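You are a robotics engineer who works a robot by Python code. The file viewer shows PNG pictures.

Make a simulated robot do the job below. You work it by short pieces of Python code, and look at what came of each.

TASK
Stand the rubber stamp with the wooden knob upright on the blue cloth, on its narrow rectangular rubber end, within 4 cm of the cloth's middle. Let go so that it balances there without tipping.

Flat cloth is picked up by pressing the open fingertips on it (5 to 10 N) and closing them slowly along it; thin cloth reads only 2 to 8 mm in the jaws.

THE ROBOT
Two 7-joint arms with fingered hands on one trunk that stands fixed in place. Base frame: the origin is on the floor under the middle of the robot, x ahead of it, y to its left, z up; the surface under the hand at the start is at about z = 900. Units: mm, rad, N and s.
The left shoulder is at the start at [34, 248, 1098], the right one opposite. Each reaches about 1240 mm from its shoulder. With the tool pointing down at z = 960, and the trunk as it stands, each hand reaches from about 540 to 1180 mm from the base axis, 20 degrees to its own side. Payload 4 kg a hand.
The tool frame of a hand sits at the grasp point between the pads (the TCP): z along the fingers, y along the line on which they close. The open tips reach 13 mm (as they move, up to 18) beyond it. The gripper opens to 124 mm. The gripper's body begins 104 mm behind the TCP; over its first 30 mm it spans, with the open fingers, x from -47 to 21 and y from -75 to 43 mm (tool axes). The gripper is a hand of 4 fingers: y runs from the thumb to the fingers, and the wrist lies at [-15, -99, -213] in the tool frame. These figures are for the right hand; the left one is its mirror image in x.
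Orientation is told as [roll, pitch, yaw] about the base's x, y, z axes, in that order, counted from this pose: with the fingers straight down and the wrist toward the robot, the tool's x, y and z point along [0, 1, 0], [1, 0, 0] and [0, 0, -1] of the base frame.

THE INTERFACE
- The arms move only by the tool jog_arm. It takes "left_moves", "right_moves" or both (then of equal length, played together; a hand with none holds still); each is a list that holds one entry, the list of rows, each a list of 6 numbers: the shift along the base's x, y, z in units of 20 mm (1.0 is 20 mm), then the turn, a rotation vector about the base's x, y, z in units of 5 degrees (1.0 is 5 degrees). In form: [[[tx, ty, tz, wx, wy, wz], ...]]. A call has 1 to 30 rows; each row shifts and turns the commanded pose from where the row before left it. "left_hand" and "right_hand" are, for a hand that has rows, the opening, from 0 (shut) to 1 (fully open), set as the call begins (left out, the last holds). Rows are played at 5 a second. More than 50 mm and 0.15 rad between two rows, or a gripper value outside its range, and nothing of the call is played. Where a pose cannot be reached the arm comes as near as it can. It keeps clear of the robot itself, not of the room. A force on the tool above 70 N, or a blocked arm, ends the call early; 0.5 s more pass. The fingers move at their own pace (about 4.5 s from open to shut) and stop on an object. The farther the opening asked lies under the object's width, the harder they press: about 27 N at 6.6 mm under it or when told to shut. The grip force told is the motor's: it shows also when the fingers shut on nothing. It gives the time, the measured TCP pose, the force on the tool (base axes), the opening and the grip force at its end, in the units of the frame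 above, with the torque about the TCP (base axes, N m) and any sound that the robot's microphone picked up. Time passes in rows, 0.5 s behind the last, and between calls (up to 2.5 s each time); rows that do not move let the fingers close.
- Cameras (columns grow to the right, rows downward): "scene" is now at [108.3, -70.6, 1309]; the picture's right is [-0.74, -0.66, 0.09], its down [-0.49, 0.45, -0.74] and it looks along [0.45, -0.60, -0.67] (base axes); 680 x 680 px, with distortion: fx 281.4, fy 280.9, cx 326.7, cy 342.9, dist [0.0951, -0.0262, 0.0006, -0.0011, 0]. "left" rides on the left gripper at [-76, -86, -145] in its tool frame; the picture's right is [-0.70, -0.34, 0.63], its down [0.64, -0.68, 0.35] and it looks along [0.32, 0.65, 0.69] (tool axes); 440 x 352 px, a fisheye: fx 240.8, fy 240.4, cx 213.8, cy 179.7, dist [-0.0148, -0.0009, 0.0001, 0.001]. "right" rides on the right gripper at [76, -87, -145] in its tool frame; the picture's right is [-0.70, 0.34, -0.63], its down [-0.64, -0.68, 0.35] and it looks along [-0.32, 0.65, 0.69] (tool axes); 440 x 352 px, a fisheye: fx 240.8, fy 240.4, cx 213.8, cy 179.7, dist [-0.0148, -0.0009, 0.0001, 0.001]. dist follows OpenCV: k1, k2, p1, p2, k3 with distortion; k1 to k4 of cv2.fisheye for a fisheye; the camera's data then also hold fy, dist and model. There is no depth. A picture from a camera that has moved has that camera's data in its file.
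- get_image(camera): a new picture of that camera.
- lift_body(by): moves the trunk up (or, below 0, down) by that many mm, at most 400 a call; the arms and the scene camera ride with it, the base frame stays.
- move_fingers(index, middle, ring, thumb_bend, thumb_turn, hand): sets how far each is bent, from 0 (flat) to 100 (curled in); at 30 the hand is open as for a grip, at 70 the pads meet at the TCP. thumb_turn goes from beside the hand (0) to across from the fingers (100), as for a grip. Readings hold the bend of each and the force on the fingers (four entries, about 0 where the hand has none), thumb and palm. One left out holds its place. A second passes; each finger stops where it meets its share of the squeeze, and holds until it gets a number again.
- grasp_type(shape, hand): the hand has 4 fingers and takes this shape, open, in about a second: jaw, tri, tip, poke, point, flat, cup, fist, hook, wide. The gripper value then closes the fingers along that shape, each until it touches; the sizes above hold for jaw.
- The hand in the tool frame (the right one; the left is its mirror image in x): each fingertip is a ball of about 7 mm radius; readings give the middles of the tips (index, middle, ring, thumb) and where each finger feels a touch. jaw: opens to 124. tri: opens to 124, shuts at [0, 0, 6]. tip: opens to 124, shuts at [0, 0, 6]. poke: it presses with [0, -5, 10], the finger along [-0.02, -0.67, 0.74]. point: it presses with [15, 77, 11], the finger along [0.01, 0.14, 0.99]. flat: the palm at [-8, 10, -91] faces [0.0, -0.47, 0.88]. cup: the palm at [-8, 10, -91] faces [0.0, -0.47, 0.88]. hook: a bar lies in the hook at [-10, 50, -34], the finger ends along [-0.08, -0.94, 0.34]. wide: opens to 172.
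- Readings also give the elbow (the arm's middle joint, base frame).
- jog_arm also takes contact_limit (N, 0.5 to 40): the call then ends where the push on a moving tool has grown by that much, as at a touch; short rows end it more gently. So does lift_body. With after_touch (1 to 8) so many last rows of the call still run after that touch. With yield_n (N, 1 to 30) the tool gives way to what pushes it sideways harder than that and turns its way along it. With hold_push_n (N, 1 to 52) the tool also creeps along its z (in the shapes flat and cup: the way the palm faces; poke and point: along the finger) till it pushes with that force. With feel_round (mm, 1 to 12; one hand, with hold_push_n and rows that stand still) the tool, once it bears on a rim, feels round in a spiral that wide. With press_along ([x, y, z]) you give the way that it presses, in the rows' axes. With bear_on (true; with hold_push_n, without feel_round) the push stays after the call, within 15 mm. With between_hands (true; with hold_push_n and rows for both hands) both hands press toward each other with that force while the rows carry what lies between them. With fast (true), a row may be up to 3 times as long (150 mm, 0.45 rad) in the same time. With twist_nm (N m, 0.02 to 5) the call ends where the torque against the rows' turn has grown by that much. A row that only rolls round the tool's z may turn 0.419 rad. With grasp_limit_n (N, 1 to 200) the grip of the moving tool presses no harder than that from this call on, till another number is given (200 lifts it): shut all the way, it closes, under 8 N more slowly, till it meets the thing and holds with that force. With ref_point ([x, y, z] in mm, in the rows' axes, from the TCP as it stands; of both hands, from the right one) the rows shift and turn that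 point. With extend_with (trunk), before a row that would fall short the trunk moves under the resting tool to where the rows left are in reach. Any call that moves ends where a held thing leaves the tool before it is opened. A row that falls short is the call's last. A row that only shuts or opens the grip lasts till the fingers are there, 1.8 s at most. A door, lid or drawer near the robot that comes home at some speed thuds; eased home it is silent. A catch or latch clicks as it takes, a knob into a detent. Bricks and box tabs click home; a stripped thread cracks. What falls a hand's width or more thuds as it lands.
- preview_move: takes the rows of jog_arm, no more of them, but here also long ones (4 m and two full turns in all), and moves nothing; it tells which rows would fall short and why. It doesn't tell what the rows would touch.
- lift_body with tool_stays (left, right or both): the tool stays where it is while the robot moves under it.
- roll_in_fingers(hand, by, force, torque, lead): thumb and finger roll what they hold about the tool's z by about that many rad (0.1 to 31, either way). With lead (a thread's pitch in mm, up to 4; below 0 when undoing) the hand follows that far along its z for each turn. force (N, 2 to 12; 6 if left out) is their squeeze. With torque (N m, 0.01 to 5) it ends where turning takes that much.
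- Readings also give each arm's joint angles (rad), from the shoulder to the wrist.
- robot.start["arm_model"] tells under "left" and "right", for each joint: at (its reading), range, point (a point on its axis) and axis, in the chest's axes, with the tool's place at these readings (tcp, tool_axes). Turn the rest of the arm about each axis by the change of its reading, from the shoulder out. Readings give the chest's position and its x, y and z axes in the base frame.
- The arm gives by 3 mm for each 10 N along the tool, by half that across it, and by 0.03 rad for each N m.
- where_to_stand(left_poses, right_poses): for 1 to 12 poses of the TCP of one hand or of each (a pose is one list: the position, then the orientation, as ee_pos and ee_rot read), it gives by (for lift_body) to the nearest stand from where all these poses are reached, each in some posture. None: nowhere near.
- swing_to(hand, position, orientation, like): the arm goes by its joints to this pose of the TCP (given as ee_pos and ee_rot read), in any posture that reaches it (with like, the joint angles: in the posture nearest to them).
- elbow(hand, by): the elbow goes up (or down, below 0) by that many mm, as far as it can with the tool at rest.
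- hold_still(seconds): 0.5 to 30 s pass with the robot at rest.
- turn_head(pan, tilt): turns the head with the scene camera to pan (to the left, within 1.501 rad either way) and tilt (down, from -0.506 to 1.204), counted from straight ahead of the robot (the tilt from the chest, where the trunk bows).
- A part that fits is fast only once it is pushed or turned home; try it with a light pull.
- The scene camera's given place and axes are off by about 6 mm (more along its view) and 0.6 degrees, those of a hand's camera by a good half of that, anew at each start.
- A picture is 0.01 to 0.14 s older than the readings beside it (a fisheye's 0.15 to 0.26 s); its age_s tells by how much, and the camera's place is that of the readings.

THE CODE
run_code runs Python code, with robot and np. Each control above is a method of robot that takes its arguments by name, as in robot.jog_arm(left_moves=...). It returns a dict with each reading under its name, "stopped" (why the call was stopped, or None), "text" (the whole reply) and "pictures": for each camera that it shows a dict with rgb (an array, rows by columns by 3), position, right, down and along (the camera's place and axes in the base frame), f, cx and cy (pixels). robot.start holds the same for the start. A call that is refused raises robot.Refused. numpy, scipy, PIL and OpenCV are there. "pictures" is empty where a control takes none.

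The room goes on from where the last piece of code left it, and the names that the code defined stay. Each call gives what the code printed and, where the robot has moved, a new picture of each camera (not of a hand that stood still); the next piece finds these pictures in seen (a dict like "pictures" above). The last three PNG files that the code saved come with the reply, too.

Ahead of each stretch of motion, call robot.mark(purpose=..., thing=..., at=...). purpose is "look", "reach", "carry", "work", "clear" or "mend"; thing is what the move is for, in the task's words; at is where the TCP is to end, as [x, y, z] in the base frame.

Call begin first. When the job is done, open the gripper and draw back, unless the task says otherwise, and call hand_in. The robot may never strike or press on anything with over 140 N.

Request:
begin()

```text
The code runs in /workdir/runs/start0.
time: 0.0
left_ee_pos: [812.0, -26.2, 1085.1]
left_ee_rot: [0.002, 0.001, -0.001]
left_force: [-0.5, -0.8, 0.6]
left_torque: [0.0, 0.03, 0.01]
left_opening: 123.8
left_finger_force: 0.1
left_shape: jaw
left_bend: [30.0, 30.0, 30.0, 30.0, 98.0]
left_finger forces: [0.0, 0.1, 0.1, 0.0, 0.0, 0.0]
left_fingertips: [[-8.1, 68.6, 4.7], [9.1, 69.3, 5.1], [25.7, 70.3, 0.2], [-0.2, -69.5, 0.3]]
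left_joint angles: [1.6, 0.312, -1.033, 1.606, 0.866, -1.796, 1.016]
left_elbow: [537.8, 375.6, 1074.0]
right_ee_pos: [841.9, -249.4, 1083.7]
right_ee_rot: [0.002, 0.001, 0.0]
right_force: [-1.0, 0.1, 0.3]
right_torque: [-0.01, -0.01, -0.02]
right_opening: 123.8
right_finger_force: 0.0
right_shape: jaw
right_bend: [30.0, 30.0, 30.0, 30.0, 98.0]
right_finger forces: [0.1, 0.1, 0.0, 0.0, 0.1, 0.1]
right_fingertips: [[8.5, 69.7, 4.9], [-9.4, 68.4, 5.0], [-25.7, 70.3, 0.6], [0.3, -69.0, 1.2]]
right_joint angles: [1.401, 0.599, -0.702, 1.655, 0.843, -1.787, 0.634]
right_elbow: [470.6, -520.6, 998.8]
trunk travel left (down, up): [-259.0, 219.0]
chest position: [1.0, -2.4, 1099.6]
chest axes: [[0.9925, 0.0002, -0.1222], [0.0, 1.0, 0.0015], [0.1222, -0.0015, 0.9925]]
head pan, tilt: [-0.848, 0.649]
at 0 s; pictures: scene, right, left
```

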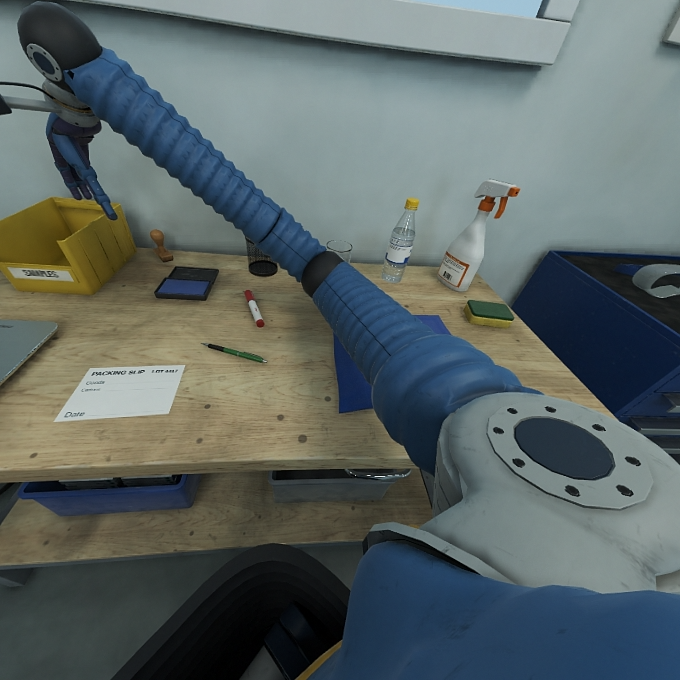

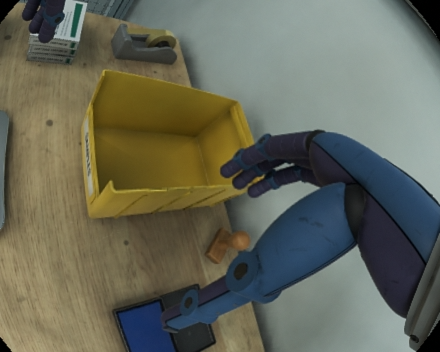

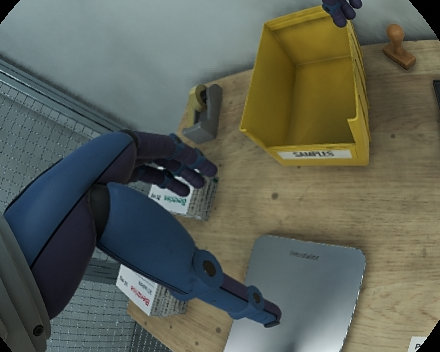

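```python
import cv2, json
from PIL import Image
P0=robot.start['pictures']
for k,v in P0.items():
    print(k,{a:b for a,b in v.items() if a!='rgb'})
print(robot.start['arm_model']['right'])
def crop(p,x0,y0,x1,y1,s,name):
    im=Image.fromarray(p['rgb'][y0:y1,x0:x1]).resize(((x1-x0)*s,(y1-y0)*s),Image.BICUBIC); im.save(name)
crop(P0['scene'],120,200,240,320,8,'a.png')
crop(P0['right'],180,200,280,300,9,'b.png')
crop(P0['left'],350,0,440,90,10,'c.png')
```

```text
scene {'position': array([ 108.3,  -70.6, 1309. ]), 'right': array([-0.7445, -0.6615,  0.0906]), 'down': array([-0.494 ,  0.4544, -0.7413]), 'along': array([ 0.4491, -0.5966, -0.6651]), 'f': 281.4, 'cx': 326.7, 'cy': 342.9, 'fy': 280.9, 'dist': array([ 0.0951, -0.0262,  0.0006, -0.0011,  0.    ]), 'model': 'radial', 'age_s': 0.027}
right {'position': array([ 756.7, -173.8, 1229.1]), 'right': array([ 0.3362, -0.6974,  0.6328]), 'down': array([-0.6817, -0.6439, -0.3473]), 'along': array([ 0.6497, -0.3147, -0.692 ]), 'f': 240.8, 'cx': 213.8, 'cy': 179.7, 'fy': 240.4, 'dist': array([-0.0148, -0.0009,  0.0001,  0.001 ]), 'model': 'fisheye', 'age_s': 0.216}
left {'position': array([ 724.6, -102.4, 1231.5]), 'right': array([-0.3375, -0.6958, -0.6341]), 'down': array([-0.6823,  0.6448, -0.3445]), 'along': array([ 0.6485,  0.3163, -0.6924]), 'f': 240.8, 'cx': 213.8, 'cy': 179.7, 'fy': 240.4, 'dist': array([-0.0148, -0.0009,  0.0001,  0.001 ]), 'model': 'fisheye', 'age_s': 0.23}
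{'at': [1.4015, 0.5983, -0.70215, 1.65457, 0.8423, -1.78739, 0.63408], 'range': [[-1.15192, 2.96706], [-0.40143, 2.56563], [-2.56563, 2.56563], [0.03491, 2.51327], [-2.86234, 2.86234], [-2.00713, 2.00713], [-3.00197, 3.00197]], 'point': [[32.5, -161.1, 1.6], [32.5, -246.4, 1.8], [159.7, -334.3, -19.0], [474.1, -519.9, -42.0], [568.7, -449.7, 63.1], [703.4, -260.4, 292.4], [741.9, -260.6, 253.0]], 'axis': [[-0.0002, -1.0, 0.0015], [-0.1619, -0.0015, -0.9868], [0.8152, -0.5637, -0.133], [-0.3199, -0.6296, 0.708], [0.4128, 0.58, 0.7023], [0.4234, -0.8049, 0.4158], [0.6989, -0.0019, -0.7152]], 'slides': [False, False, False, False, False, False, False], 'tcp': [828.9, -245.9, 93.5], 'tool_axes': [[0.0005, 1.0, -0.0021], [0.9918, -0.0002, 0.1278], [0.1278, -0.0022, -0.9918]]}
at 0 s; pictures: a.png, b.png, c.png
```

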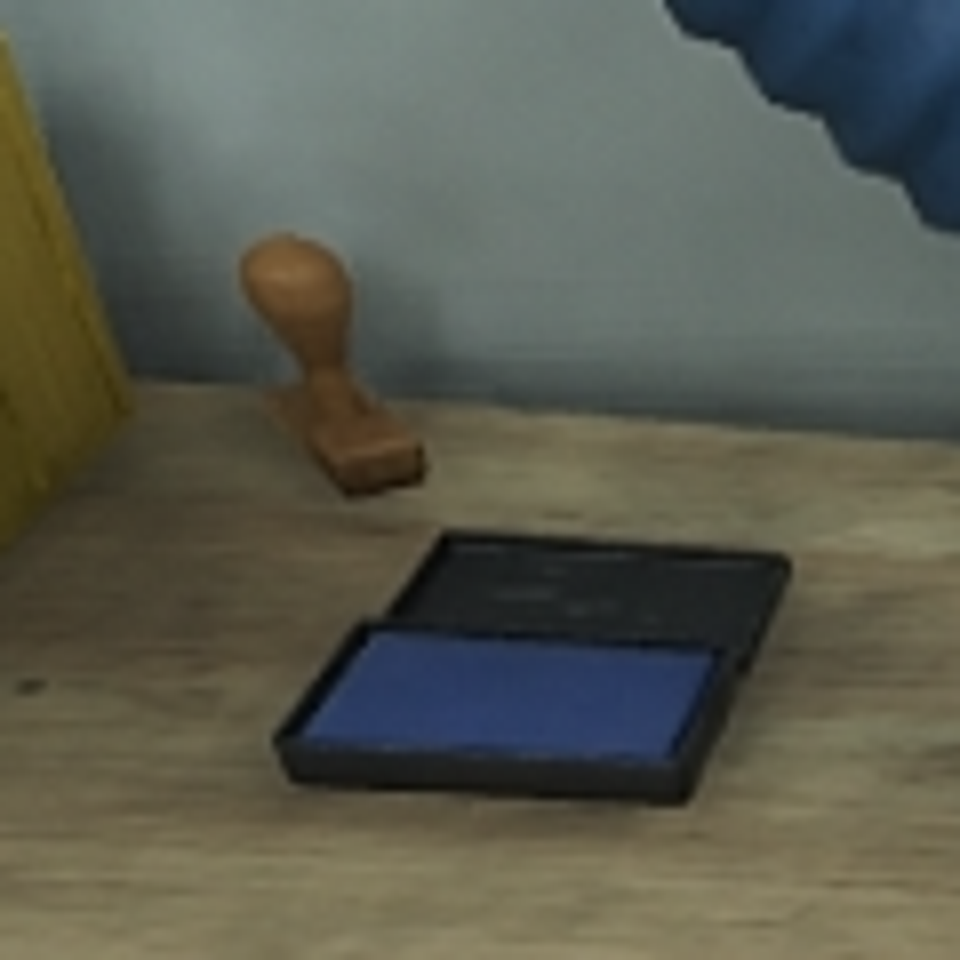

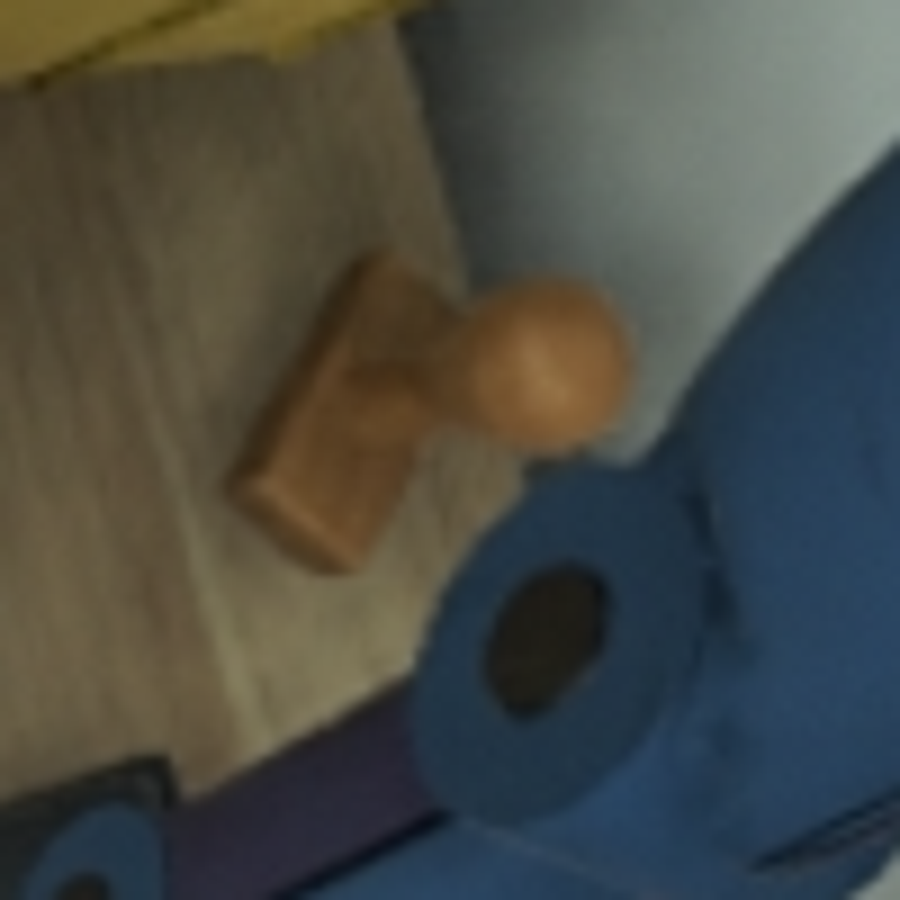

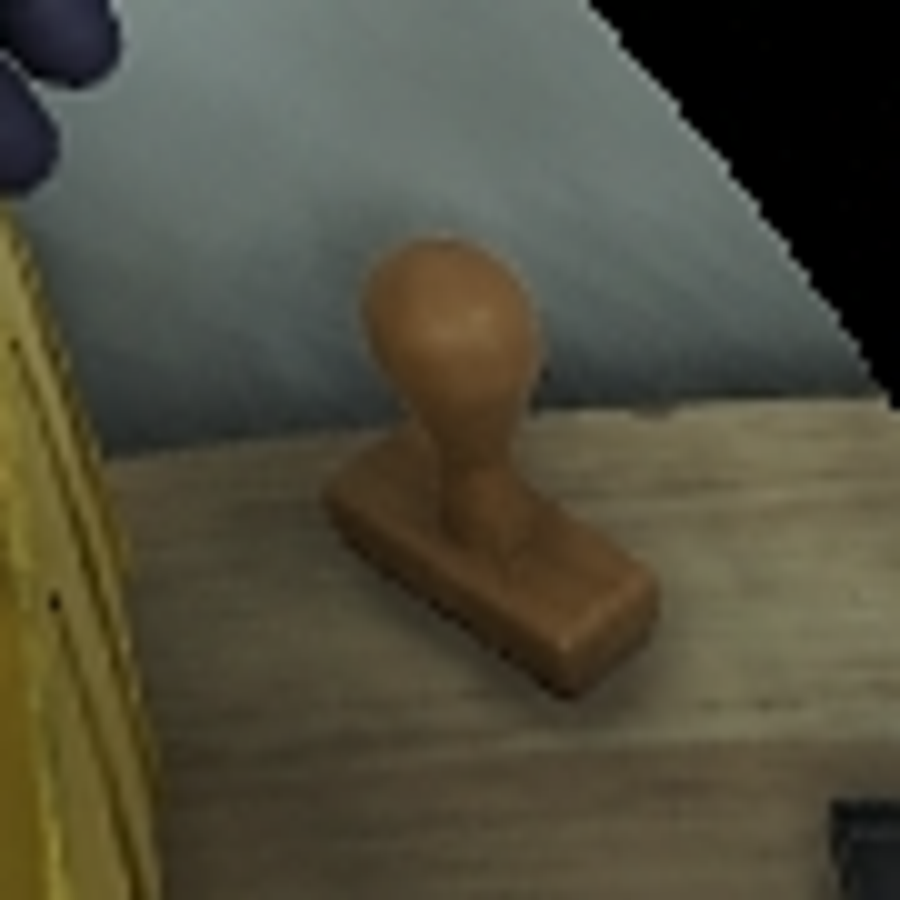

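```python
np.set_printoptions(precision=1,suppress=True)
def KK(p): return np.array([[p['f'],0,p['cx']],[0,p['fy'],p['cy']],[0,0,1.]])
def RR(p): return np.array([p['right'],p['down'],p['along']]).T
def ray(p,u,v):
    pt=np.array([[[u,v]]],float)
    if p['model']=='fisheye': n=cv2.fisheye.undistortPoints(pt,KK(p),np.array(p['dist'],float))
    else: n=cv2.undistortPointsIter(pt,KK(p),np.array(p['dist'],float),None,None,(3,100,1e-9))
    d=RR(p)@np.array([n[0,0,0],n[0,0,1],1]); return np.array(p['position'],float),d/np.linalg.norm(d)
def onz(p,u,v,z=900):
    o,d=ray(p,u,v); return o+d*(z-o[2])/d[2]
def tri(*rs):
    A=np.zeros((3,3));b=np.zeros(3)
    for o,d in rs:
        M=np.eye(3)-np.outer(d,d);A+=M;b+=M@o
    x=np.linalg.solve(A,b)
    return x,[round(float(np.linalg.norm(np.cross(x-o,d))),1) for o,d in rs]
def proj(p,X):
    X=np.atleast_2d(np.array(X,float)); c=(X-p['position'])@RR(p)
    if p['model']=='fisheye': uv,_=cv2.fisheye.projectPoints(c.reshape(-1,1,3),np.zeros(3),np.zeros(3),KK(p),np.array(p['dist'],float))
    else: uv,_=cv2.projectPoints(c.reshape(-1,1,3),np.zeros(3),np.zeros(3),KK(p),np.array(p['dist'],float))
    return uv.reshape(-1,2)
S,Rr,L=P0['scene'],P0['right'],P0['left']
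def cs(x,y): return ray(S,120+x/8-.5,200+y/8-.5)
def cr(x,y): return ray(Rr,180+x/9-.5,200+y/9-.5)
def cl(x,y): return ray(L,350+x/10-.5,y/10-.5)
print('knob',tri(cs(296,282),cr(547,368),cl(452,322)), tri(cr(547,368),cl(452,322)))
print('corner near top',tri(cs(338,462),cr(250,487),cl(567,643)))
print('corner right top',tri(cs(422,440),cr(345,565),cl(655,575)))
print('corner far top',tri(cs(266,395),cr(380,255),cl(328,492)))
print('corner near bottom',tri(cs(347,498),cr(228,492),cl(568,700)))
for n,uv in dict(cloth_nl=(339,413),cloth_fr=(439,315),cloth_l=(333,335),cloth_r=(450,335),cloth_f=(412,315),cloth_n=(372,408),tab_back1=(137,247),tab_back2=(240,255),tab_back3=(436,266),tab_r=(520,320),tab_r2=(610,412),tab_f1=(0,472),tab_f2=(400,459),
   cup=(263,269),glass=(338,272),bottle=(391,279),spray=(453,285),sponge=(489,318),marker=(255,308),pen=(235,352),pad1=(155,297),pad2=(206,300),pad3=(219,270),pad4=(175,267),bin1=(92,294),bin2=(136,250),bin3=(20,291)).items():
    print(n,onz(S,*uv))
crop(S,230,160,560,460,3,'a.png')
crop(Rr,0,0,440,352,3,'b.png')
crop(L,0,0,440,352,3,'c.png')
```

```text
knob (array([ 945.3, -374.4,  963.6]), [5.5, 6.9, 1.4]) (array([ 982.9, -420.5,  916.1]), [1.0, 1.0])
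corner near top (array([ 918.9, -359.5,  914.3]), [5.3, 5.4, 0.7])
corner right top (array([ 915.8, -385.3,  915.4]), [3.7, 4.6, 1.0])
corner far top (array([ 976.8, -364.7,  914.8]), [5.6, 6.6, 1.1])
corner near bottom (array([ 920.9, -360.6,  900.7]), [6.5, 8.0, 1.6])
cloth_nl [ 250.7 -318.8  900. ]
cloth_fr [ 258.4 -733.   900. ]
cloth_l [ 392.5 -468.1  900. ]
cloth_r [ 203.9 -675.   900. ]
cloth_f [ 306.7 -679.1  900. ]
cloth_n [ 216.1 -368.4  900. ]
tab_back1 [1036.6 -341.5  900. ]
tab_back2 [ 836.2 -542.9  900. ]
tab_back3 [ 390.8 -992.   900. ]
tab_r [ 103.8 -872.6  900. ]
tab_r2 [ -93.1 -680.1  900. ]
tab_f1 [502.4  45.  900. ]
tab_f2 [ 133.8 -323.1  900. ]
cup [ 726.5 -541.4  900. ]
glass [ 575.7 -704.8  900. ]
bottle [ 444.  -798.1  900. ]
spray [ 298.6 -913.9  900. ]
sponge [ 162.8 -820.   900. ]
marker [ 587.  -403.4  900. ]
pen [ 491.8 -280.7  900. ]
pad1 [ 766.1 -259.8  900. ]
pad2 [ 686.2 -337.5  900. ]
pad3 [ 793.2 -442.6  900. ]
pad4 [ 872.8 -362.8  900. ]
bin1 [ 854.7 -169.3  900. ]
bin2 [1019.6 -331.3  900. ]
bin3 [946.9 -73.3 900. ]
at 0 s; pictures: a.png, b.png, c.png
```

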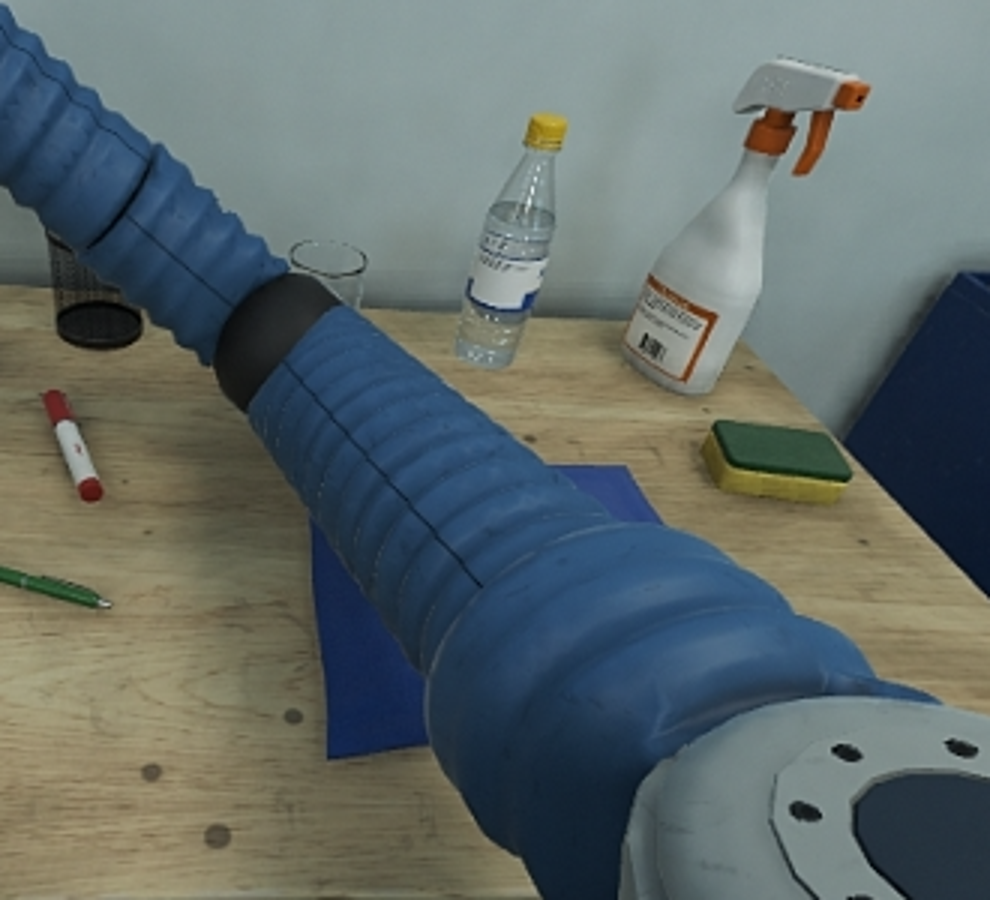

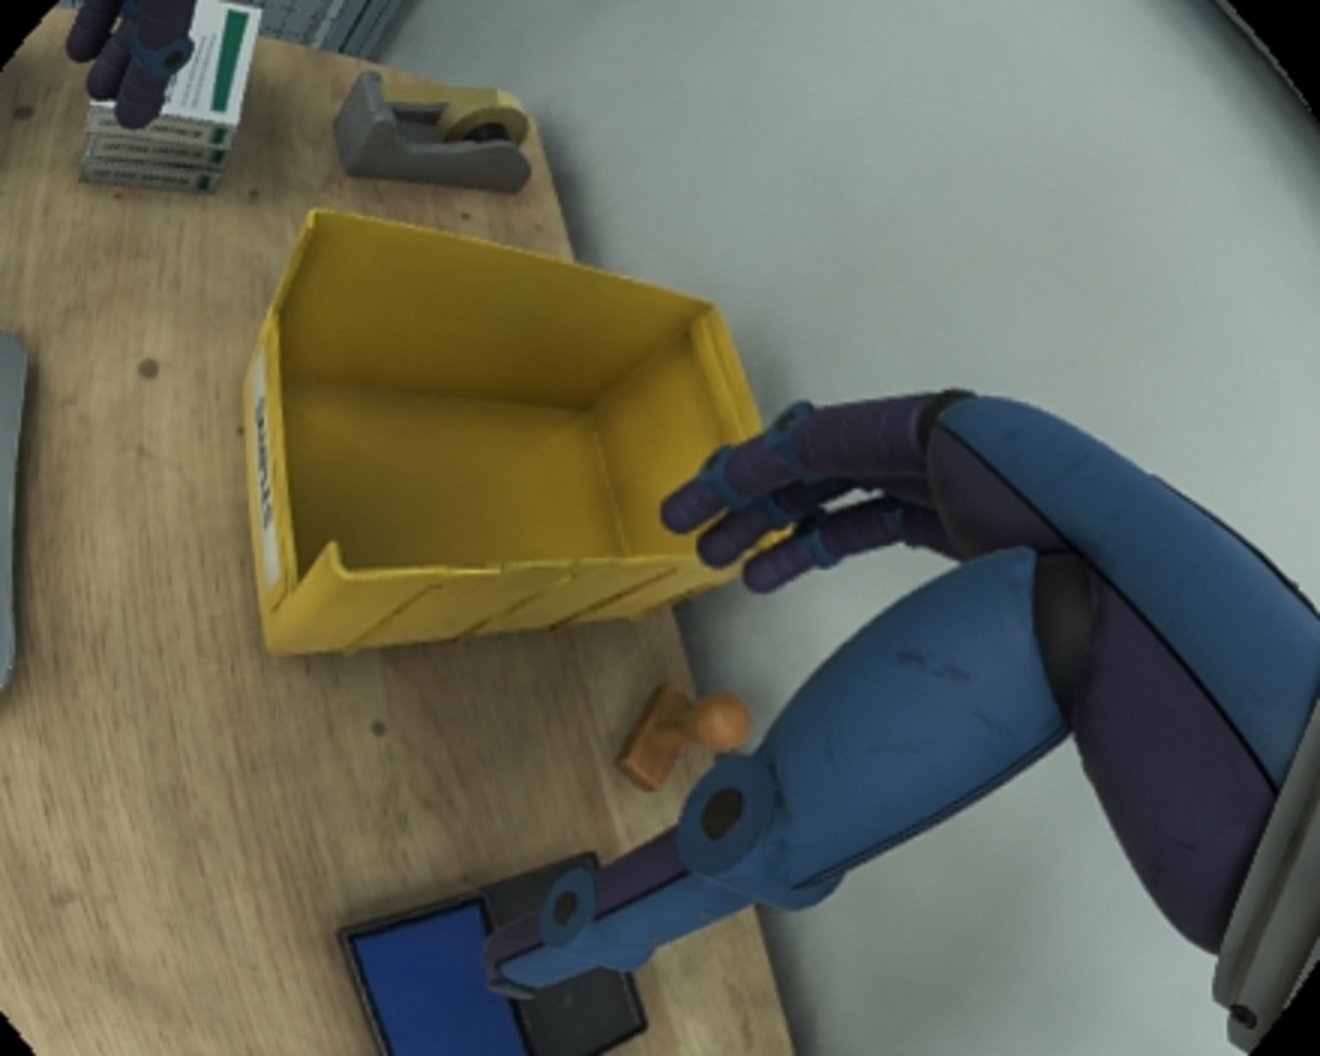

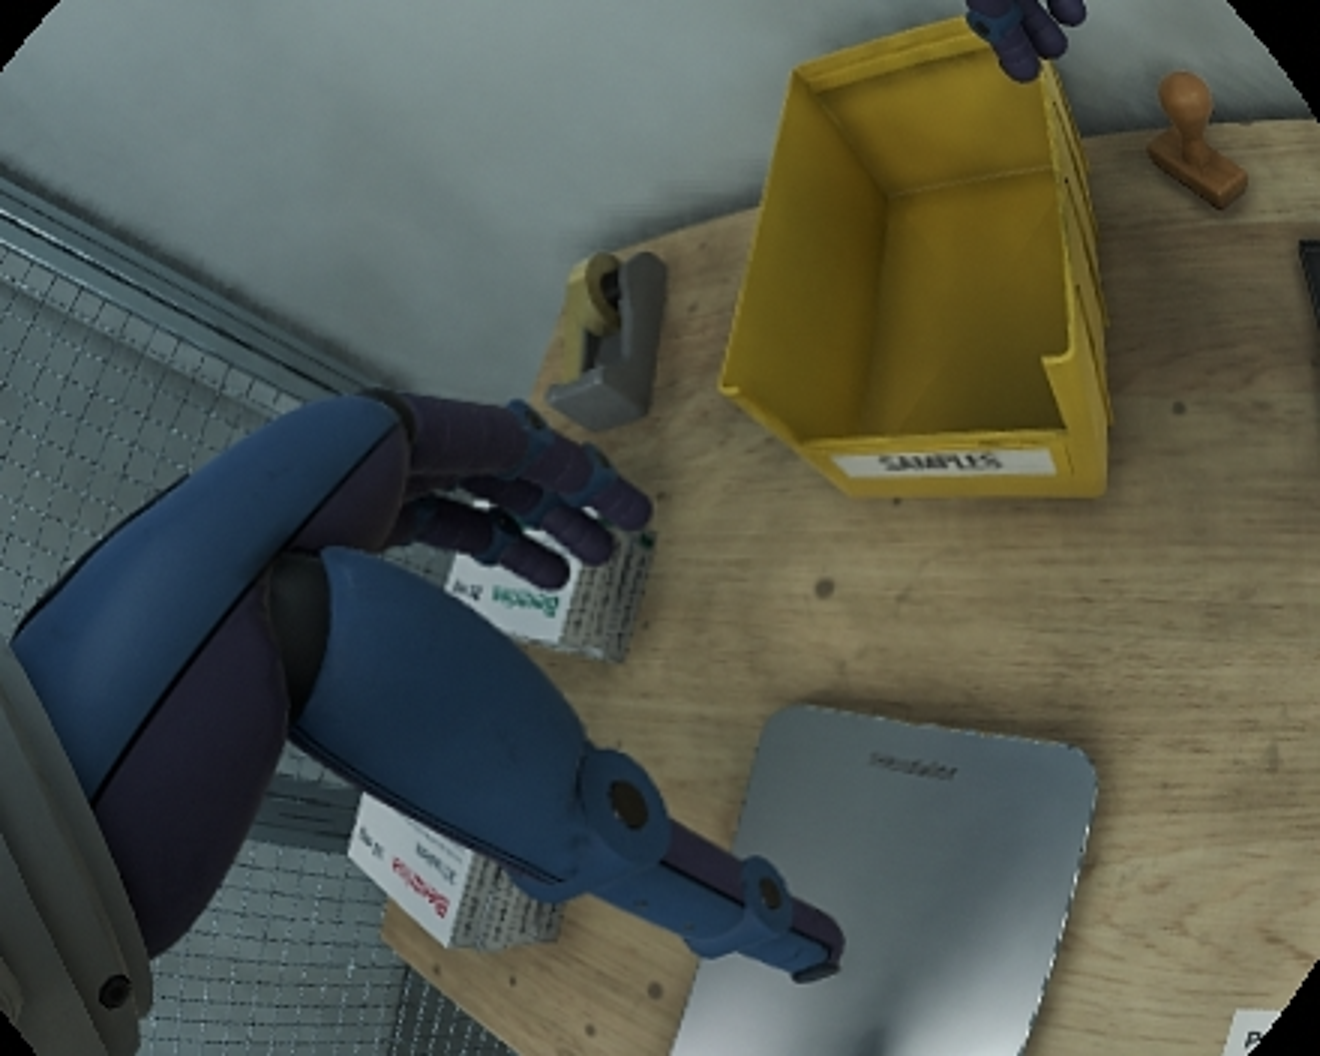

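```python
def wl(X): return np.array([(X[0]-X[1])/2**.5,(X[0]+X[1])/2**.5,X[2]])  # toward wall, along wall (left), up
print('stamp',wl([945.3,-374.4,963.6]))
for n,p,pts,z in [('L skirt bottom',L,[(0,245),(290,410)],0),('L skirt top z0',L,[(0,178),(365,385)],0),('L skirt top z100',L,[(0,178),(365,385)],100),('R skirt bottom',Rr,[(320,50),(350,0)],0),('R skirt top 100',Rr,[(380,65),(425,0)],100),
   ('L table back',L,[(620,248),(755,208),(1090,137),(1310,118)],900),('R table back',Rr,[(540,140),(575,258),(675,610),(693,690),(757,915),(792,1050)],900),
   ('R bin bottom',Rr,[(275,652),(640,618)],900)]:
    print(n,[wl(onz(p,x/3-.5,y/3-.5,z)) for x,y in pts])
def r3(p,x,y): return ray(p,x/3-.5,y/3-.5)
x,e=tri(r3(Rr,345,572),r3(L,1068,357),ray(S,65,240)); print('bin top front right',wl(x),e)
print('bin rim',[wl(onz(Rr,a/3,b/3,x[2])) for a,b in [(345,572),(690,560),(715,303),(315,212)]], wl(onz(S,122,205,x[2])))
crop(L,0,30,160,190,6,'a.png')
crop(S,0,0,200,300,4,'b.png')
```

```text
stamp [933.2 403.7 963.6]
L skirt bottom [array([ -854.2, -4665.9,     0. ]), array([1840.8, 5194.5,    0. ])]
L skirt top z0 [array([ -905.7, -3689.6,     0. ]), array([1805.9, 3918. ,    0. ])]
L skirt top z100 [array([ -784.7, -3354.3,   100. ]), array([1706.7, 3635.5,  100. ])]
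R skirt bottom [array([1104.6, 2420.4,    0. ]), array([1201.9, 2809.6,    0. ])]
R skirt top 100 [array([1258.1, 2258. ,  100. ]), array([1444.1, 2786.9,  100. ])]
L table back [array([984.9, 895.6, 900. ]), array([981.9, 742.6, 900. ]), array([982.4, 472.2, 900. ]), array([983.5, 312.4, 900. ])]
R table back [array([990.1, 908.6, 900. ]), array([992.1, 763.5, 900. ]), array([994. , 475.9, 900. ]), array([990.4, 421.9, 900. ]), array([992.8, 264. , 900. ]), array([991.6, 154.5, 900. ])]
R bin bottom [array([736. , 477.5, 900. ]), array([961.9, 473.7, 900. ])]
bin top front right [ 730.   478.9 1020.3] [4.6, 2.8, 3.4]
bin rim [array([ 734.6,  476.4, 1020.3]), array([ 889.3,  473.1, 1020.3]), array([ 975.1,  630.8, 1020.3]), array([ 734.5,  628. , 1020.3])] [ 952.   475.6 1020.3]
at 0 s; pictures: a.png, b.png
```

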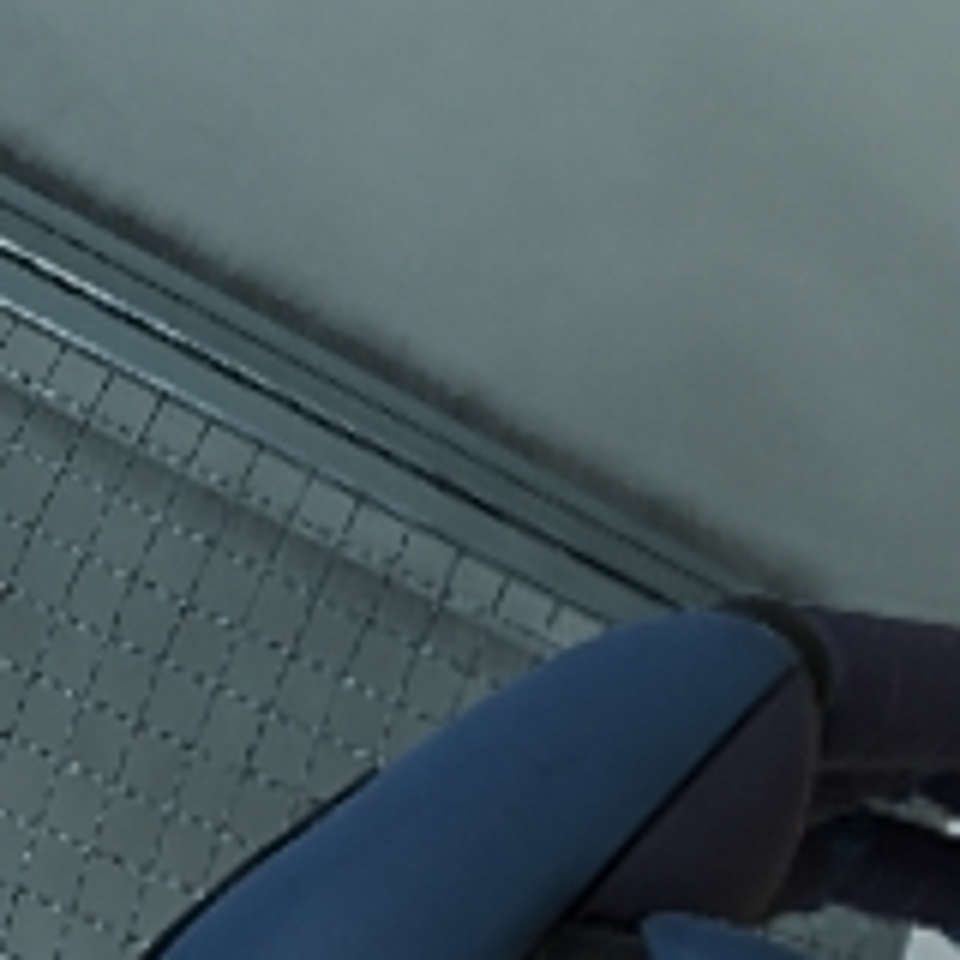

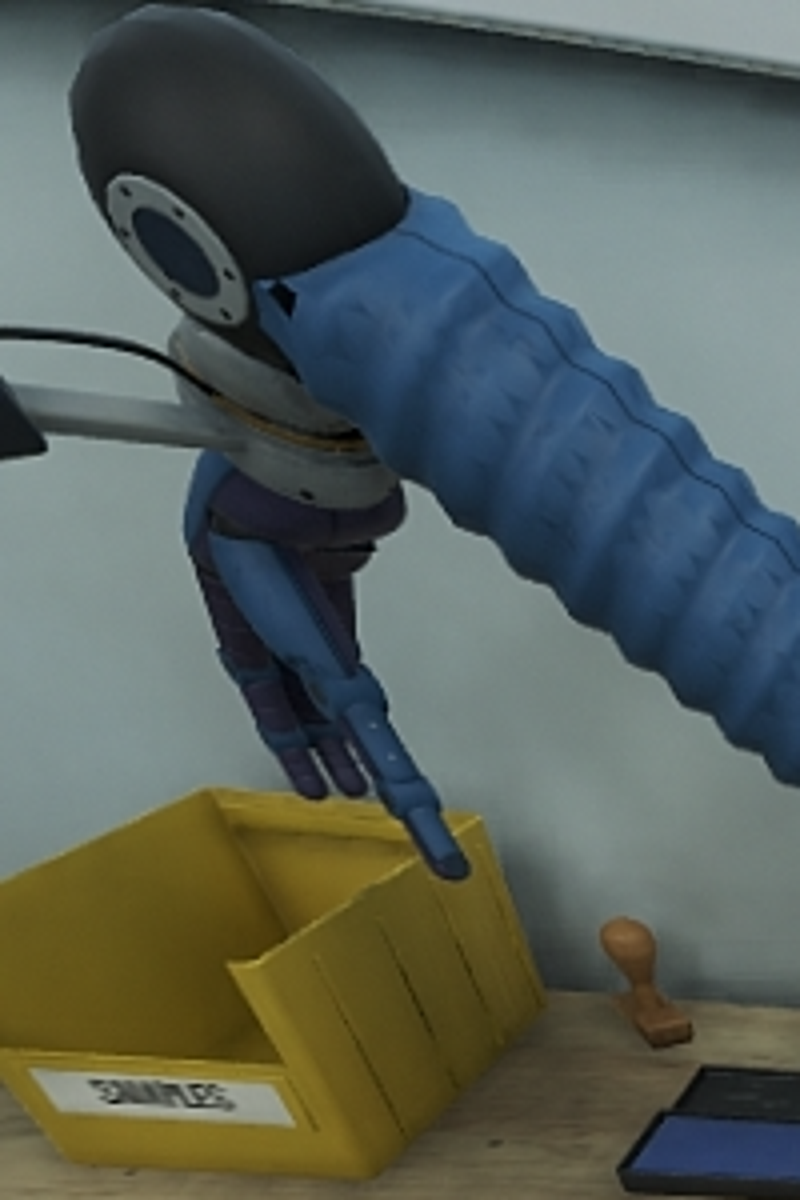

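```python
from scipy.spatial.transform import Rotation as Rot
R0=np.array([[0,1,0],[1,0,0],[0,0,-1.]]).T
def Rof(rpy): return Rot.from_euler('xyz',rpy).as_matrix()@R0
def rpy(R): return Rot.from_matrix(R@R0.T).as_euler('xyz')
def hand_pts(op):
    t=op/2+7; k=(t-7)/62
    P=[]
    for xt,xb in [(8,13),(-9,-10),(-25,-35)]:
        P+=[(xt,t,10,8),((2*xt+xb)/3,22+58*k,-10,9),((xt+2*xb)/3,38+38*k,-33,10),(xb,35,-72,12)]
    P+=[(0,-t,8,8),(0,-t*0.8-15,-25,10),(0,-30,-70,18),(-12,-25,-125,36),(-15,-60,-170,45),(-15,-99,-213,55),(76,-87,-145,25)]
    return np.array(P)
K0=np.array([945.3,-374.4,963.6])
def clear(R,pos,op):
    P=hand_pts(op); W=np.array([wl(pos+R@p[:3]) for p in P]); r=P[:,3]
    cw=(981-W[:,0]-r); dy=475-W[:,1]; dz=np.maximum(W[:,2]-1022,0)
    cb=np.where(dy>0,np.hypot(dy,dz),np.where(dz>0,dz,dy))-r
    return round(cw.min()),round(cb.min())
def Rg(yaw,pit,rol): # pit>0: wrist leans toward thumb side ; rol>0: wrist leans to +x tool (camera side)
    return Rof([0,0,np.radians(yaw)])@Rot.from_euler('XY',[-pit,-rol],degrees=True).as_matrix()
for yaw in (-45,0,20,35,45,55):
    print(yaw,[((p,r),clear(Rg(yaw,p,r),K0-8*Rg(yaw,p,r)[:,2],54)) for p,r in [(0,0),(0,15),(10,10),(10,20),(15,15),(20,20),(30,0),(30,20)]])
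print(Rg(45,10,20))
def rows(p0,Ra,p1,Rb,n):
    d=(np.array(p1)-p0)/n/20; w=np.degrees(Rot.from_matrix(Rb@Ra.T).as_rotvec())/n/5
    return [list(map(float,np.r_[d,w]))]*n
p0=np.array(robot.start['right_ee_pos']); Ra=Rof(robot.start['right_ee_rot'])
G=Rg(40,10,15)
r=robot.preview_move(right_moves=[rows(p0,Ra,K0+[-20,0,90],G,6)+rows(K0+[-20,0,90],G,K0,G,3)])
print(r)
r=robot.preview_move(right_moves=[rows(p0,Ra,K0,G,6)+rows(K0,G,K0+[-20,0,90],G,2)+rows(K0+[-20,0,90],G,[254,-526,1030],G,15)+rows(np.array([254,-526,1030]),G,[254,-526,970],G,2)])
print(r)
```

```text
-45 [((0, 0), (-17, 50)), ((0, 15), (-17, 29)), ((10, 10), (-9, 37)), ((10, 20), (-10, 17)), ((15, 15), (-5, 18)), ((20, 20), (-2, -2)), ((30, 0), (7, 6)), ((30, 20), (5, -25))]
0 [((0, 0), (-23, 15)), ((0, 15), (-15, 7)), ((10, 10), (-12, 15)), ((10, 20), (-5, 10)), ((15, 15), (-5, 16)), ((20, 20), (-1, 16)), ((30, 0), (-4, 33)), ((30, 20), (4, 23))]
20 [((0, 0), (-14, 7)), ((0, 15), (-3, 3)), ((10, 10), (-3, 11)), ((10, 20), (3, 8)), ((15, 15), (2, 13)), ((20, 20), (5, 15)), ((30, 0), (-2, 29)), ((30, 20), (7, 24))]
35 [((0, 0), (-5, 6)), ((0, 15), (8, 4)), ((10, 10), (6, 12)), ((10, 20), (10, 10)), ((15, 15), (10, 15)), ((20, 20), (11, 18)), ((30, 0), (2, 29)), ((30, 20), (11, 26))]
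45 [((0, 0), (-22, 7)), ((0, 15), (15, 7)), ((10, 10), (14, 14)), ((10, 20), (16, 14)), ((15, 15), (15, 18)), ((20, 20), (16, 22)), ((30, 0), (-22, 30)), ((30, 20), (16, 28))]
55 [((0, 0), (-39, 2)), ((0, 15), (18, 4)), ((10, 10), (-7, 12)), ((10, 20), (22, 14)), ((15, 15), (9, 18)), ((20, 20), (21, 24)), ((30, 0), (-56, 26)), ((30, 20), (20, 31))]
[[-0.6  0.7  0.4]
 [ 0.7  0.7 -0.1]
 [-0.3  0.2 -0.9]]
{'stopped': None, 'text': 'every row is in reach\nright fingertips at the last pose, as now bent (base frame): [[994.0, -324.0, 971.0], [1004.0, -337.0, 975.0], [1013.0, -349.0, 984.0], [893.0, -417.0, 953.0]]', 'every row is in reach': '', 'right fingertips at the last pose, as now bent (base frame)': [[994.0, -324.0, 971.0], [1004.0, -337.0, 975.0], [1013.0, -349.0, 984.0], [893.0, -417.0, 953.0]], 'pictures': {}}
{'stopped': None, 'text': 'right hand would fall short: row 22, 23, 24, 25 (row 22: joint 4 at its end (1 is at the shoulder); short by 43.0 mm and 0.0 rad; the last pose is in reach with the trunk moved by -150.0 mm; with extend_with the robot looks for a place from which the rows are in reach)\nright fingertips at the last pose, as now bent (base frame): [[302.0, -475.0, 977.0], [312.0, -488.0, 981.0], [321.0, -500.0, 990.0], [201.0, -568.0, 959.0]]', 'right hand would fall short': 'row 22, 23, 24, 25 (row 22: joint 4 at its end (1 is at the shoulder); short by 43.0 mm and 0.0 rad; the last pose is in reach with the trunk moved by -150.0 mm; with extend_with the robot looks for a place from which the rows are in reach)', 'right fingertips at the last pose, as now bent (base frame)': [[302.0, -475.0, 977.0], [312.0, -488.0, 981.0], [321.0, -500.0, 990.0], [201.0, -568.0, 959.0]], 'pictures': {}}
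at 0 s; pictures: scene
```

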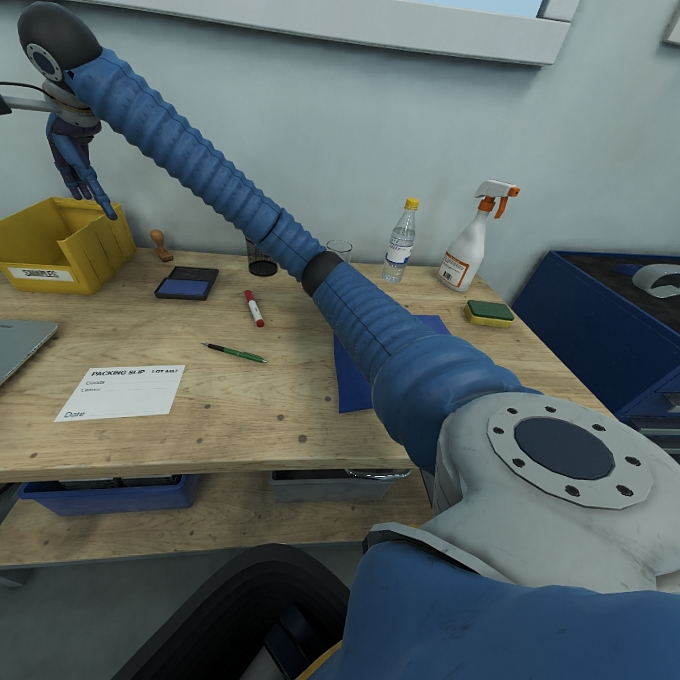

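```python
from scipy.optimize import least_squares
AM=robot.start['arm_model']['right']
q0=np.array(AM['at']); PT=np.array(AM['point']); AX=np.array(AM['axis']); RG=np.array(AM['range'])
CP=np.array(robot.start['chest position']); CA=np.array(robot.start['chest axes']).T
def fk(q,cp=None,ca=None):
    cp=CP if cp is None else cp; ca=CA if ca is None else ca
    R=np.eye(3); t=np.zeros(3); pts=[]
    for i in range(7):
        pts.append(R@PT[i]+t)
        Ri=Rot.from_rotvec(AX[i]/np.linalg.norm(AX[i])*(q[i]-q0[i])).as_matrix()
        t=t+R@(PT[i]-Ri@PT[i]); R=R@Ri
    return cp+ca@(R@np.array(AM['tcp'])+t), ca@R@np.array(AM['tool_axes']).T, cp+np.array(pts)@ca.T
print(fk(q0))
def ik(p,R,qs,w=0.5,cp=None,ca=None,ez=None):
    def f(q):
        a,b,c=fk(q,cp,ca)
        return np.r_[a-p,300*Rot.from_matrix(b@R.T).as_rotvec(),w*(q-qs),0 if ez is None else 0.1*(c[3][2]-ez)]
    s=least_squares(f,np.clip(qs,RG[:,0]+.031,RG[:,1]-.031),bounds=(RG[:,0]+.03,RG[:,1]-.03))
    return s.x,np.linalg.norm(s.fun[:6])
def show(q,e,cp=None): print('   ',np.round(q,2).tolist(),round(e,1),'elbow',fk(q,cp)[2][3],'wrist',fk(q,cp)[2][5])
G=Rg(48,12,16)
for dz in (0,100,200):
  cp=CP+[0,0,dz]
  print('dz',dz,'grasp')
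  for ez in (None,1000,1100,1200,1300):
    q,e=ik(K0,G,q0,ez=ez,cp=cp); show(q,e,cp)
  for yaw in (48,70,90,110):
    print(' place yaw',yaw)
    for ez in (1050,1200,1400):
        q,e=ik(np.array([254,-526,970.]),Rg(yaw,12,16),np.array([0,1.2,0,2.3,0.3,-1.4,1.]),ez=ez,cp=cp); show(q,e,cp)
```

```text
(array([ 835.1, -248.3, 1090.7]), array([[ 0.,  1.,  0.],
       [ 1., -0., -0.],
       [-0.,  0., -1.]]), array([[  33.5, -163.5, 1097. ],
       [  33.5, -248.8, 1097. ],
       [ 157.2, -336.6, 1060.7],
       [ 466.4, -522.1,  999.2],
       [ 573.1, -452.1, 1092.1],
       [ 734.9, -263.1, 1303.5],
       [ 768.3, -263.2, 1259.7]]))
dz 0 grasp
    [1.17, 0.68, -0.55, 1.4, 1.16, -1.23, -0.54] 0.0 elbow [ 409.9 -563.   920. ] wrist [ 818.5 -449.  1147.7]
    [1.36, 0.84, -0.94, 1.4, 1.37, -1.02, -0.47] 0.0 elbow [ 391.4 -615.1  999.9] wrist [ 818.5 -449.  1147.7]
    [1.68, 0.92, -1.47, 1.4, 1.63, -0.78, -0.45] 0.0 elbow [ 378.8 -639.2 1099.8] wrist [ 818.5 -449.  1147.7]
    [2.02, 0.88, -2.0, 1.4, 1.94, -0.56, -0.53] 0.0 elbow [ 375.  -629.  1199.6] wrist [ 818.5 -449.  1147.7]
    [2.29, 0.73, -2.49, 1.4, 2.55, -0.36, -0.89] 0.0 elbow [ 380.9 -580.8 1299. ] wrist [ 818.5 -449.  1147.7]
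 place yaw 48
    [-1.12, 0.73, 1.63, 2.48, 2.09, -1.15, -0.85] 20.6 elbow [-312.1 -621.1  979.9] wrist [ 136.  -624.9 1155.9]
    [-1.12, 0.73, 1.63, 2.48, 2.09, -1.15, -0.85] 20.6 elbow [-311.4 -621.9  980.1] wrist [ 136.6 -624.7 1156.4]
    [-1.12, 0.73, 1.63, 2.48, 2.09, -1.15, -0.85] 20.7 elbow [-310.4 -622.9  980.5] wrist [ 137.4 -624.3 1157.1]
 place yaw 70
    [-1.12, 0.79, 1.6, 2.43, 2.27, -1.3, -1.17] 0.3 elbow [-286.8 -645.2  987.4] wrist [ 164.7 -642.7 1154.3]
    [-1.12, 0.8, 1.6, 2.43, 2.27, -1.3, -1.17] 0.9 elbow [-286.1 -645.9  987.6] wrist [ 165.4 -642.7 1154.7]
    [-1.12, 0.8, 1.6, 2.43, 2.27, -1.3, -1.17] 1.8 elbow [-285.1 -646.8  988. ] wrist [ 166.3 -642.6 1155.3]
 place yaw 90
    [-1.12, 0.9, 1.56, 2.34, 2.41, -1.49, -1.43] 0.2 elbow [-245.9 -678.1 1000. ] wrist [ 210.  -666.3 1154.2]
    [-1.12, 0.9, 1.56, 2.34, 2.41, -1.49, -1.42] 0.9 elbow [-245.1 -678.6 1000.3] wrist [ 210.7 -666.2 1154.6]
    [-1.12, 0.9, 1.56, 2.34, 2.41, -1.49, -1.42] 1.7 elbow [-244.1 -679.4 1000.7] wrist [ 211.6 -666.1 1155.1]
 place yaw 110
    [-1.12, 1.01, 1.52, 2.28, 2.49, -1.68, -1.64] 0.2 elbow [-198.9 -708.2 1014.8] wrist [ 260.6 -673.  1154.2]
    [-1.12, 1.01, 1.52, 2.28, 2.49, -1.68, -1.64] 0.8 elbow [-198.1 -708.6 1015.1] wrist [ 261.3 -672.8 1154.5]
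    [-1.12, 1.01, 1.52, 2.28, 2.49, -1.68, -1.63] 1.7 elbow [-197.  -709.2 1015.4] wrist [ 262.3 -672.7 1154.9]
dz 100 grasp
    [1.05, 0.7, -0.57, 1.4, 1.15, -1.1, -0.58] 0.0 elbow [ 383.5 -567.6  978.8] wrist [ 818.5 -449.  1147.7]
    [1.1, 0.74, -0.67, 1.4, 1.21, -1.04, -0.55] 0.0 elbow [ 380.6 -584.  1000. ] wrist [ 818.5 -449.  1147.7]
    [1.37, 0.89, -1.17, 1.4, 1.44, -0.8, -0.48] 0.0 elbow [ 375.1 -630.3 1099.9] wrist [ 818.5 -449.  1147.7]
    [1.71, 0.92, -1.7, 1.4, 1.7, -0.57, -0.48] 0.0 elbow [ 379.2 -638.9 1199.7] wrist [ 818.5 -449.  1147.7]
    [2.02, 0.83, -2.23, 1.4, 2.13, -0.34, -0.66] 0.0 elbow [ 392.  -613.  1299.4] wrist [ 818.5 -449.  1147.7]
 place yaw 48
    [-1.09, 0.64, 1.35, 2.48, 1.94, -1.05, -1.01] 21.8 elbow [-334.4 -587.6 1049.9] wrist [ 134.9 -626.9 1150. ]
    [-1.12, 0.65, 1.35, 2.48, 1.95, -1.03, -1.02] 21.8 elbow [-336.1 -590.3 1060.8] wrist [ 135.4 -626.8 1150.4]
    [-1.12, 0.65, 1.35, 2.48, 1.95, -1.03, -1.01] 21.8 elbow [-335.3 -591.3 1061.1] wrist [ 136.3 -626.6 1151. ]
 place yaw 70
    [-1.07, 0.72, 1.33, 2.43, 2.11, -1.25, -1.3] 0.0 elbow [-304.9 -617.1 1049.8] wrist [ 164.4 -642.7 1154.1]
    [-1.12, 0.73, 1.35, 2.43, 2.13, -1.21, -1.33] 0.5 elbow [-308.5 -621.3 1070.2] wrist [ 165.  -642.8 1154.4]
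    [-1.12, 0.73, 1.35, 2.43, 2.13, -1.21, -1.32] 1.4 elbow [-307.6 -622.2 1070.5] wrist [ 165.9 -642.8 1154.8]
 place yaw 90
    [2.12, 2.32, -1.85, 2.35, 2.22, -1.46, -1.53] 0.0 elbow [-260.1 -653.7 1050.1] wrist [ 209.7 -666.3 1154.1]
    [1.66, 2.26, -1.67, 2.35, 2.38, -1.22, -1.75] 0.0 elbow [-269.4 -673.1 1200. ] wrist [ 209.8 -666.3 1154.1]
    [1.0, 2.28, -1.38, 2.35, 2.73, -0.97, -2.18] 0.0 elbow [-204.2 -666.1 1399.7] wrist [ 209.8 -666.4 1154.1]
 place yaw 110
    [2.19, 2.21, -1.92, 2.29, 2.29, -1.68, -1.72] 0.0 elbow [-209.4 -686.  1050.1] wrist [ 260.4 -673.  1154.1]
    [1.66, 2.14, -1.66, 2.29, 2.41, -1.45, -1.94] 0.0 elbow [-217.6 -705.6 1200.1] wrist [ 260.4 -673.  1154.1]
    [0.9, 2.19, -1.26, 2.29, 2.68, -1.19, -2.33] 0.0 elbow [-153.1 -691.3 1399.8] wrist [ 260.5 -673.  1154. ]
dz 200 grasp
    [0.96, 0.69, -0.6, 1.36, 1.15, -0.97, -0.64] 0.0 elbow [ 362.7 -563.6 1043.5] wrist [ 818.5 -449.  1147.7]
    [0.88, 0.57, -0.38, 1.36, 1.03, -1.09, -0.72] 0.0 elbow [ 365.7 -519.3 1000.1] wrist [ 818.5 -449.  1147.7]
    [1.09, 0.8, -0.88, 1.36, 1.29, -0.82, -0.57] 0.0 elbow [ 364.  -600.4 1099.9] wrist [ 818.5 -449.  1147.7]
    [1.39, 0.89, -1.4, 1.36, 1.53, -0.59, -0.51] 0.0 elbow [ 375.4 -630.  1199.8] wrist [ 818.5 -449.  1147.7]
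    [1.73, 0.87, -1.95, 1.36, 1.86, -0.35, -0.58] 0.0 elbow [ 396.2 -623.2 1299.5] wrist [ 818.5 -449.  1147.7]
 place yaw 48
    [2.01, 2.54, -2.05, 2.48, -1.4, 0.88, 2.04] 3.9 elbow [-348.9 -571.6 1151. ] wrist [ 131.5 -602.9 1154. ]
    [1.89, 2.5, -2.03, 2.48, -1.34, 0.77, 2.0] 2.4 elbow [-351.  -587.3 1200.3] wrist [ 127.8 -603.5 1152.9]
    [1.34, 2.33, -1.86, 2.48, -0.88, 0.33, 1.6] 2.4 elbow [-282.5 -650.3 1400.5] wrist [ 127.7 -603.5 1152.9]
 place yaw 70
    [2.25, 2.54, -2.08, 2.38, -1.24, 1.31, 1.75] 0.3 elbow [-302.5 -571.3 1062.7] wrist [ 164.7 -642.9 1154. ]
    [1.91, 2.4, -2.01, 2.38, -1.09, 1.01, 1.62] 0.0 elbow [-314.5 -624.7 1200.4] wrist [ 164.3 -642.8 1153.9]
    [1.31, 2.25, -1.79, 2.38, -0.67, 0.65, 1.22] 0.0 elbow [-248.  -675.2 1400.4] wrist [ 164.3 -642.8 1153.9]
 place yaw 90
    [2.34, 2.45, -2.13, 2.3, -1.14, 1.56, 1.55] 0.0 elbow [-256.4 -605.  1050.4] wrist [ 209.7 -666.4 1153.9]
    [1.94, 2.29, -2.02, 2.3, -0.99, 1.25, 1.38] 0.0 elbow [-269.5 -661.9 1200.4] wrist [ 209.7 -666.4 1153.9]
    [1.25, 2.16, -1.71, 2.3, -0.65, 0.91, 1.02] 0.0 elbow [-202.4 -702.  1400.4] wrist [ 209.6 -666.4 1154. ]
 place yaw 110
    [2.42, 2.35, -2.21, 2.24, -1.08, 1.78, 1.37] 0.0 elbow [-208.6 -639.2 1050.4] wrist [ 260.3 -673.1 1153.9]
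    [1.99, 2.18, -2.06, 2.24, -0.95, 1.48, 1.19] 0.0 elbow [-218.3 -694.9 1200.4] wrist [ 260.3 -673.1 1153.9]
    [1.17, 2.06, -1.6, 2.24, -0.68, 1.14, 0.87] 0.0 elbow [-149.8 -725.7 1400.4] wrist [ 260.3 -673.1 1154. ]
at 0 s; pictures: none, as the robot has not moved
```

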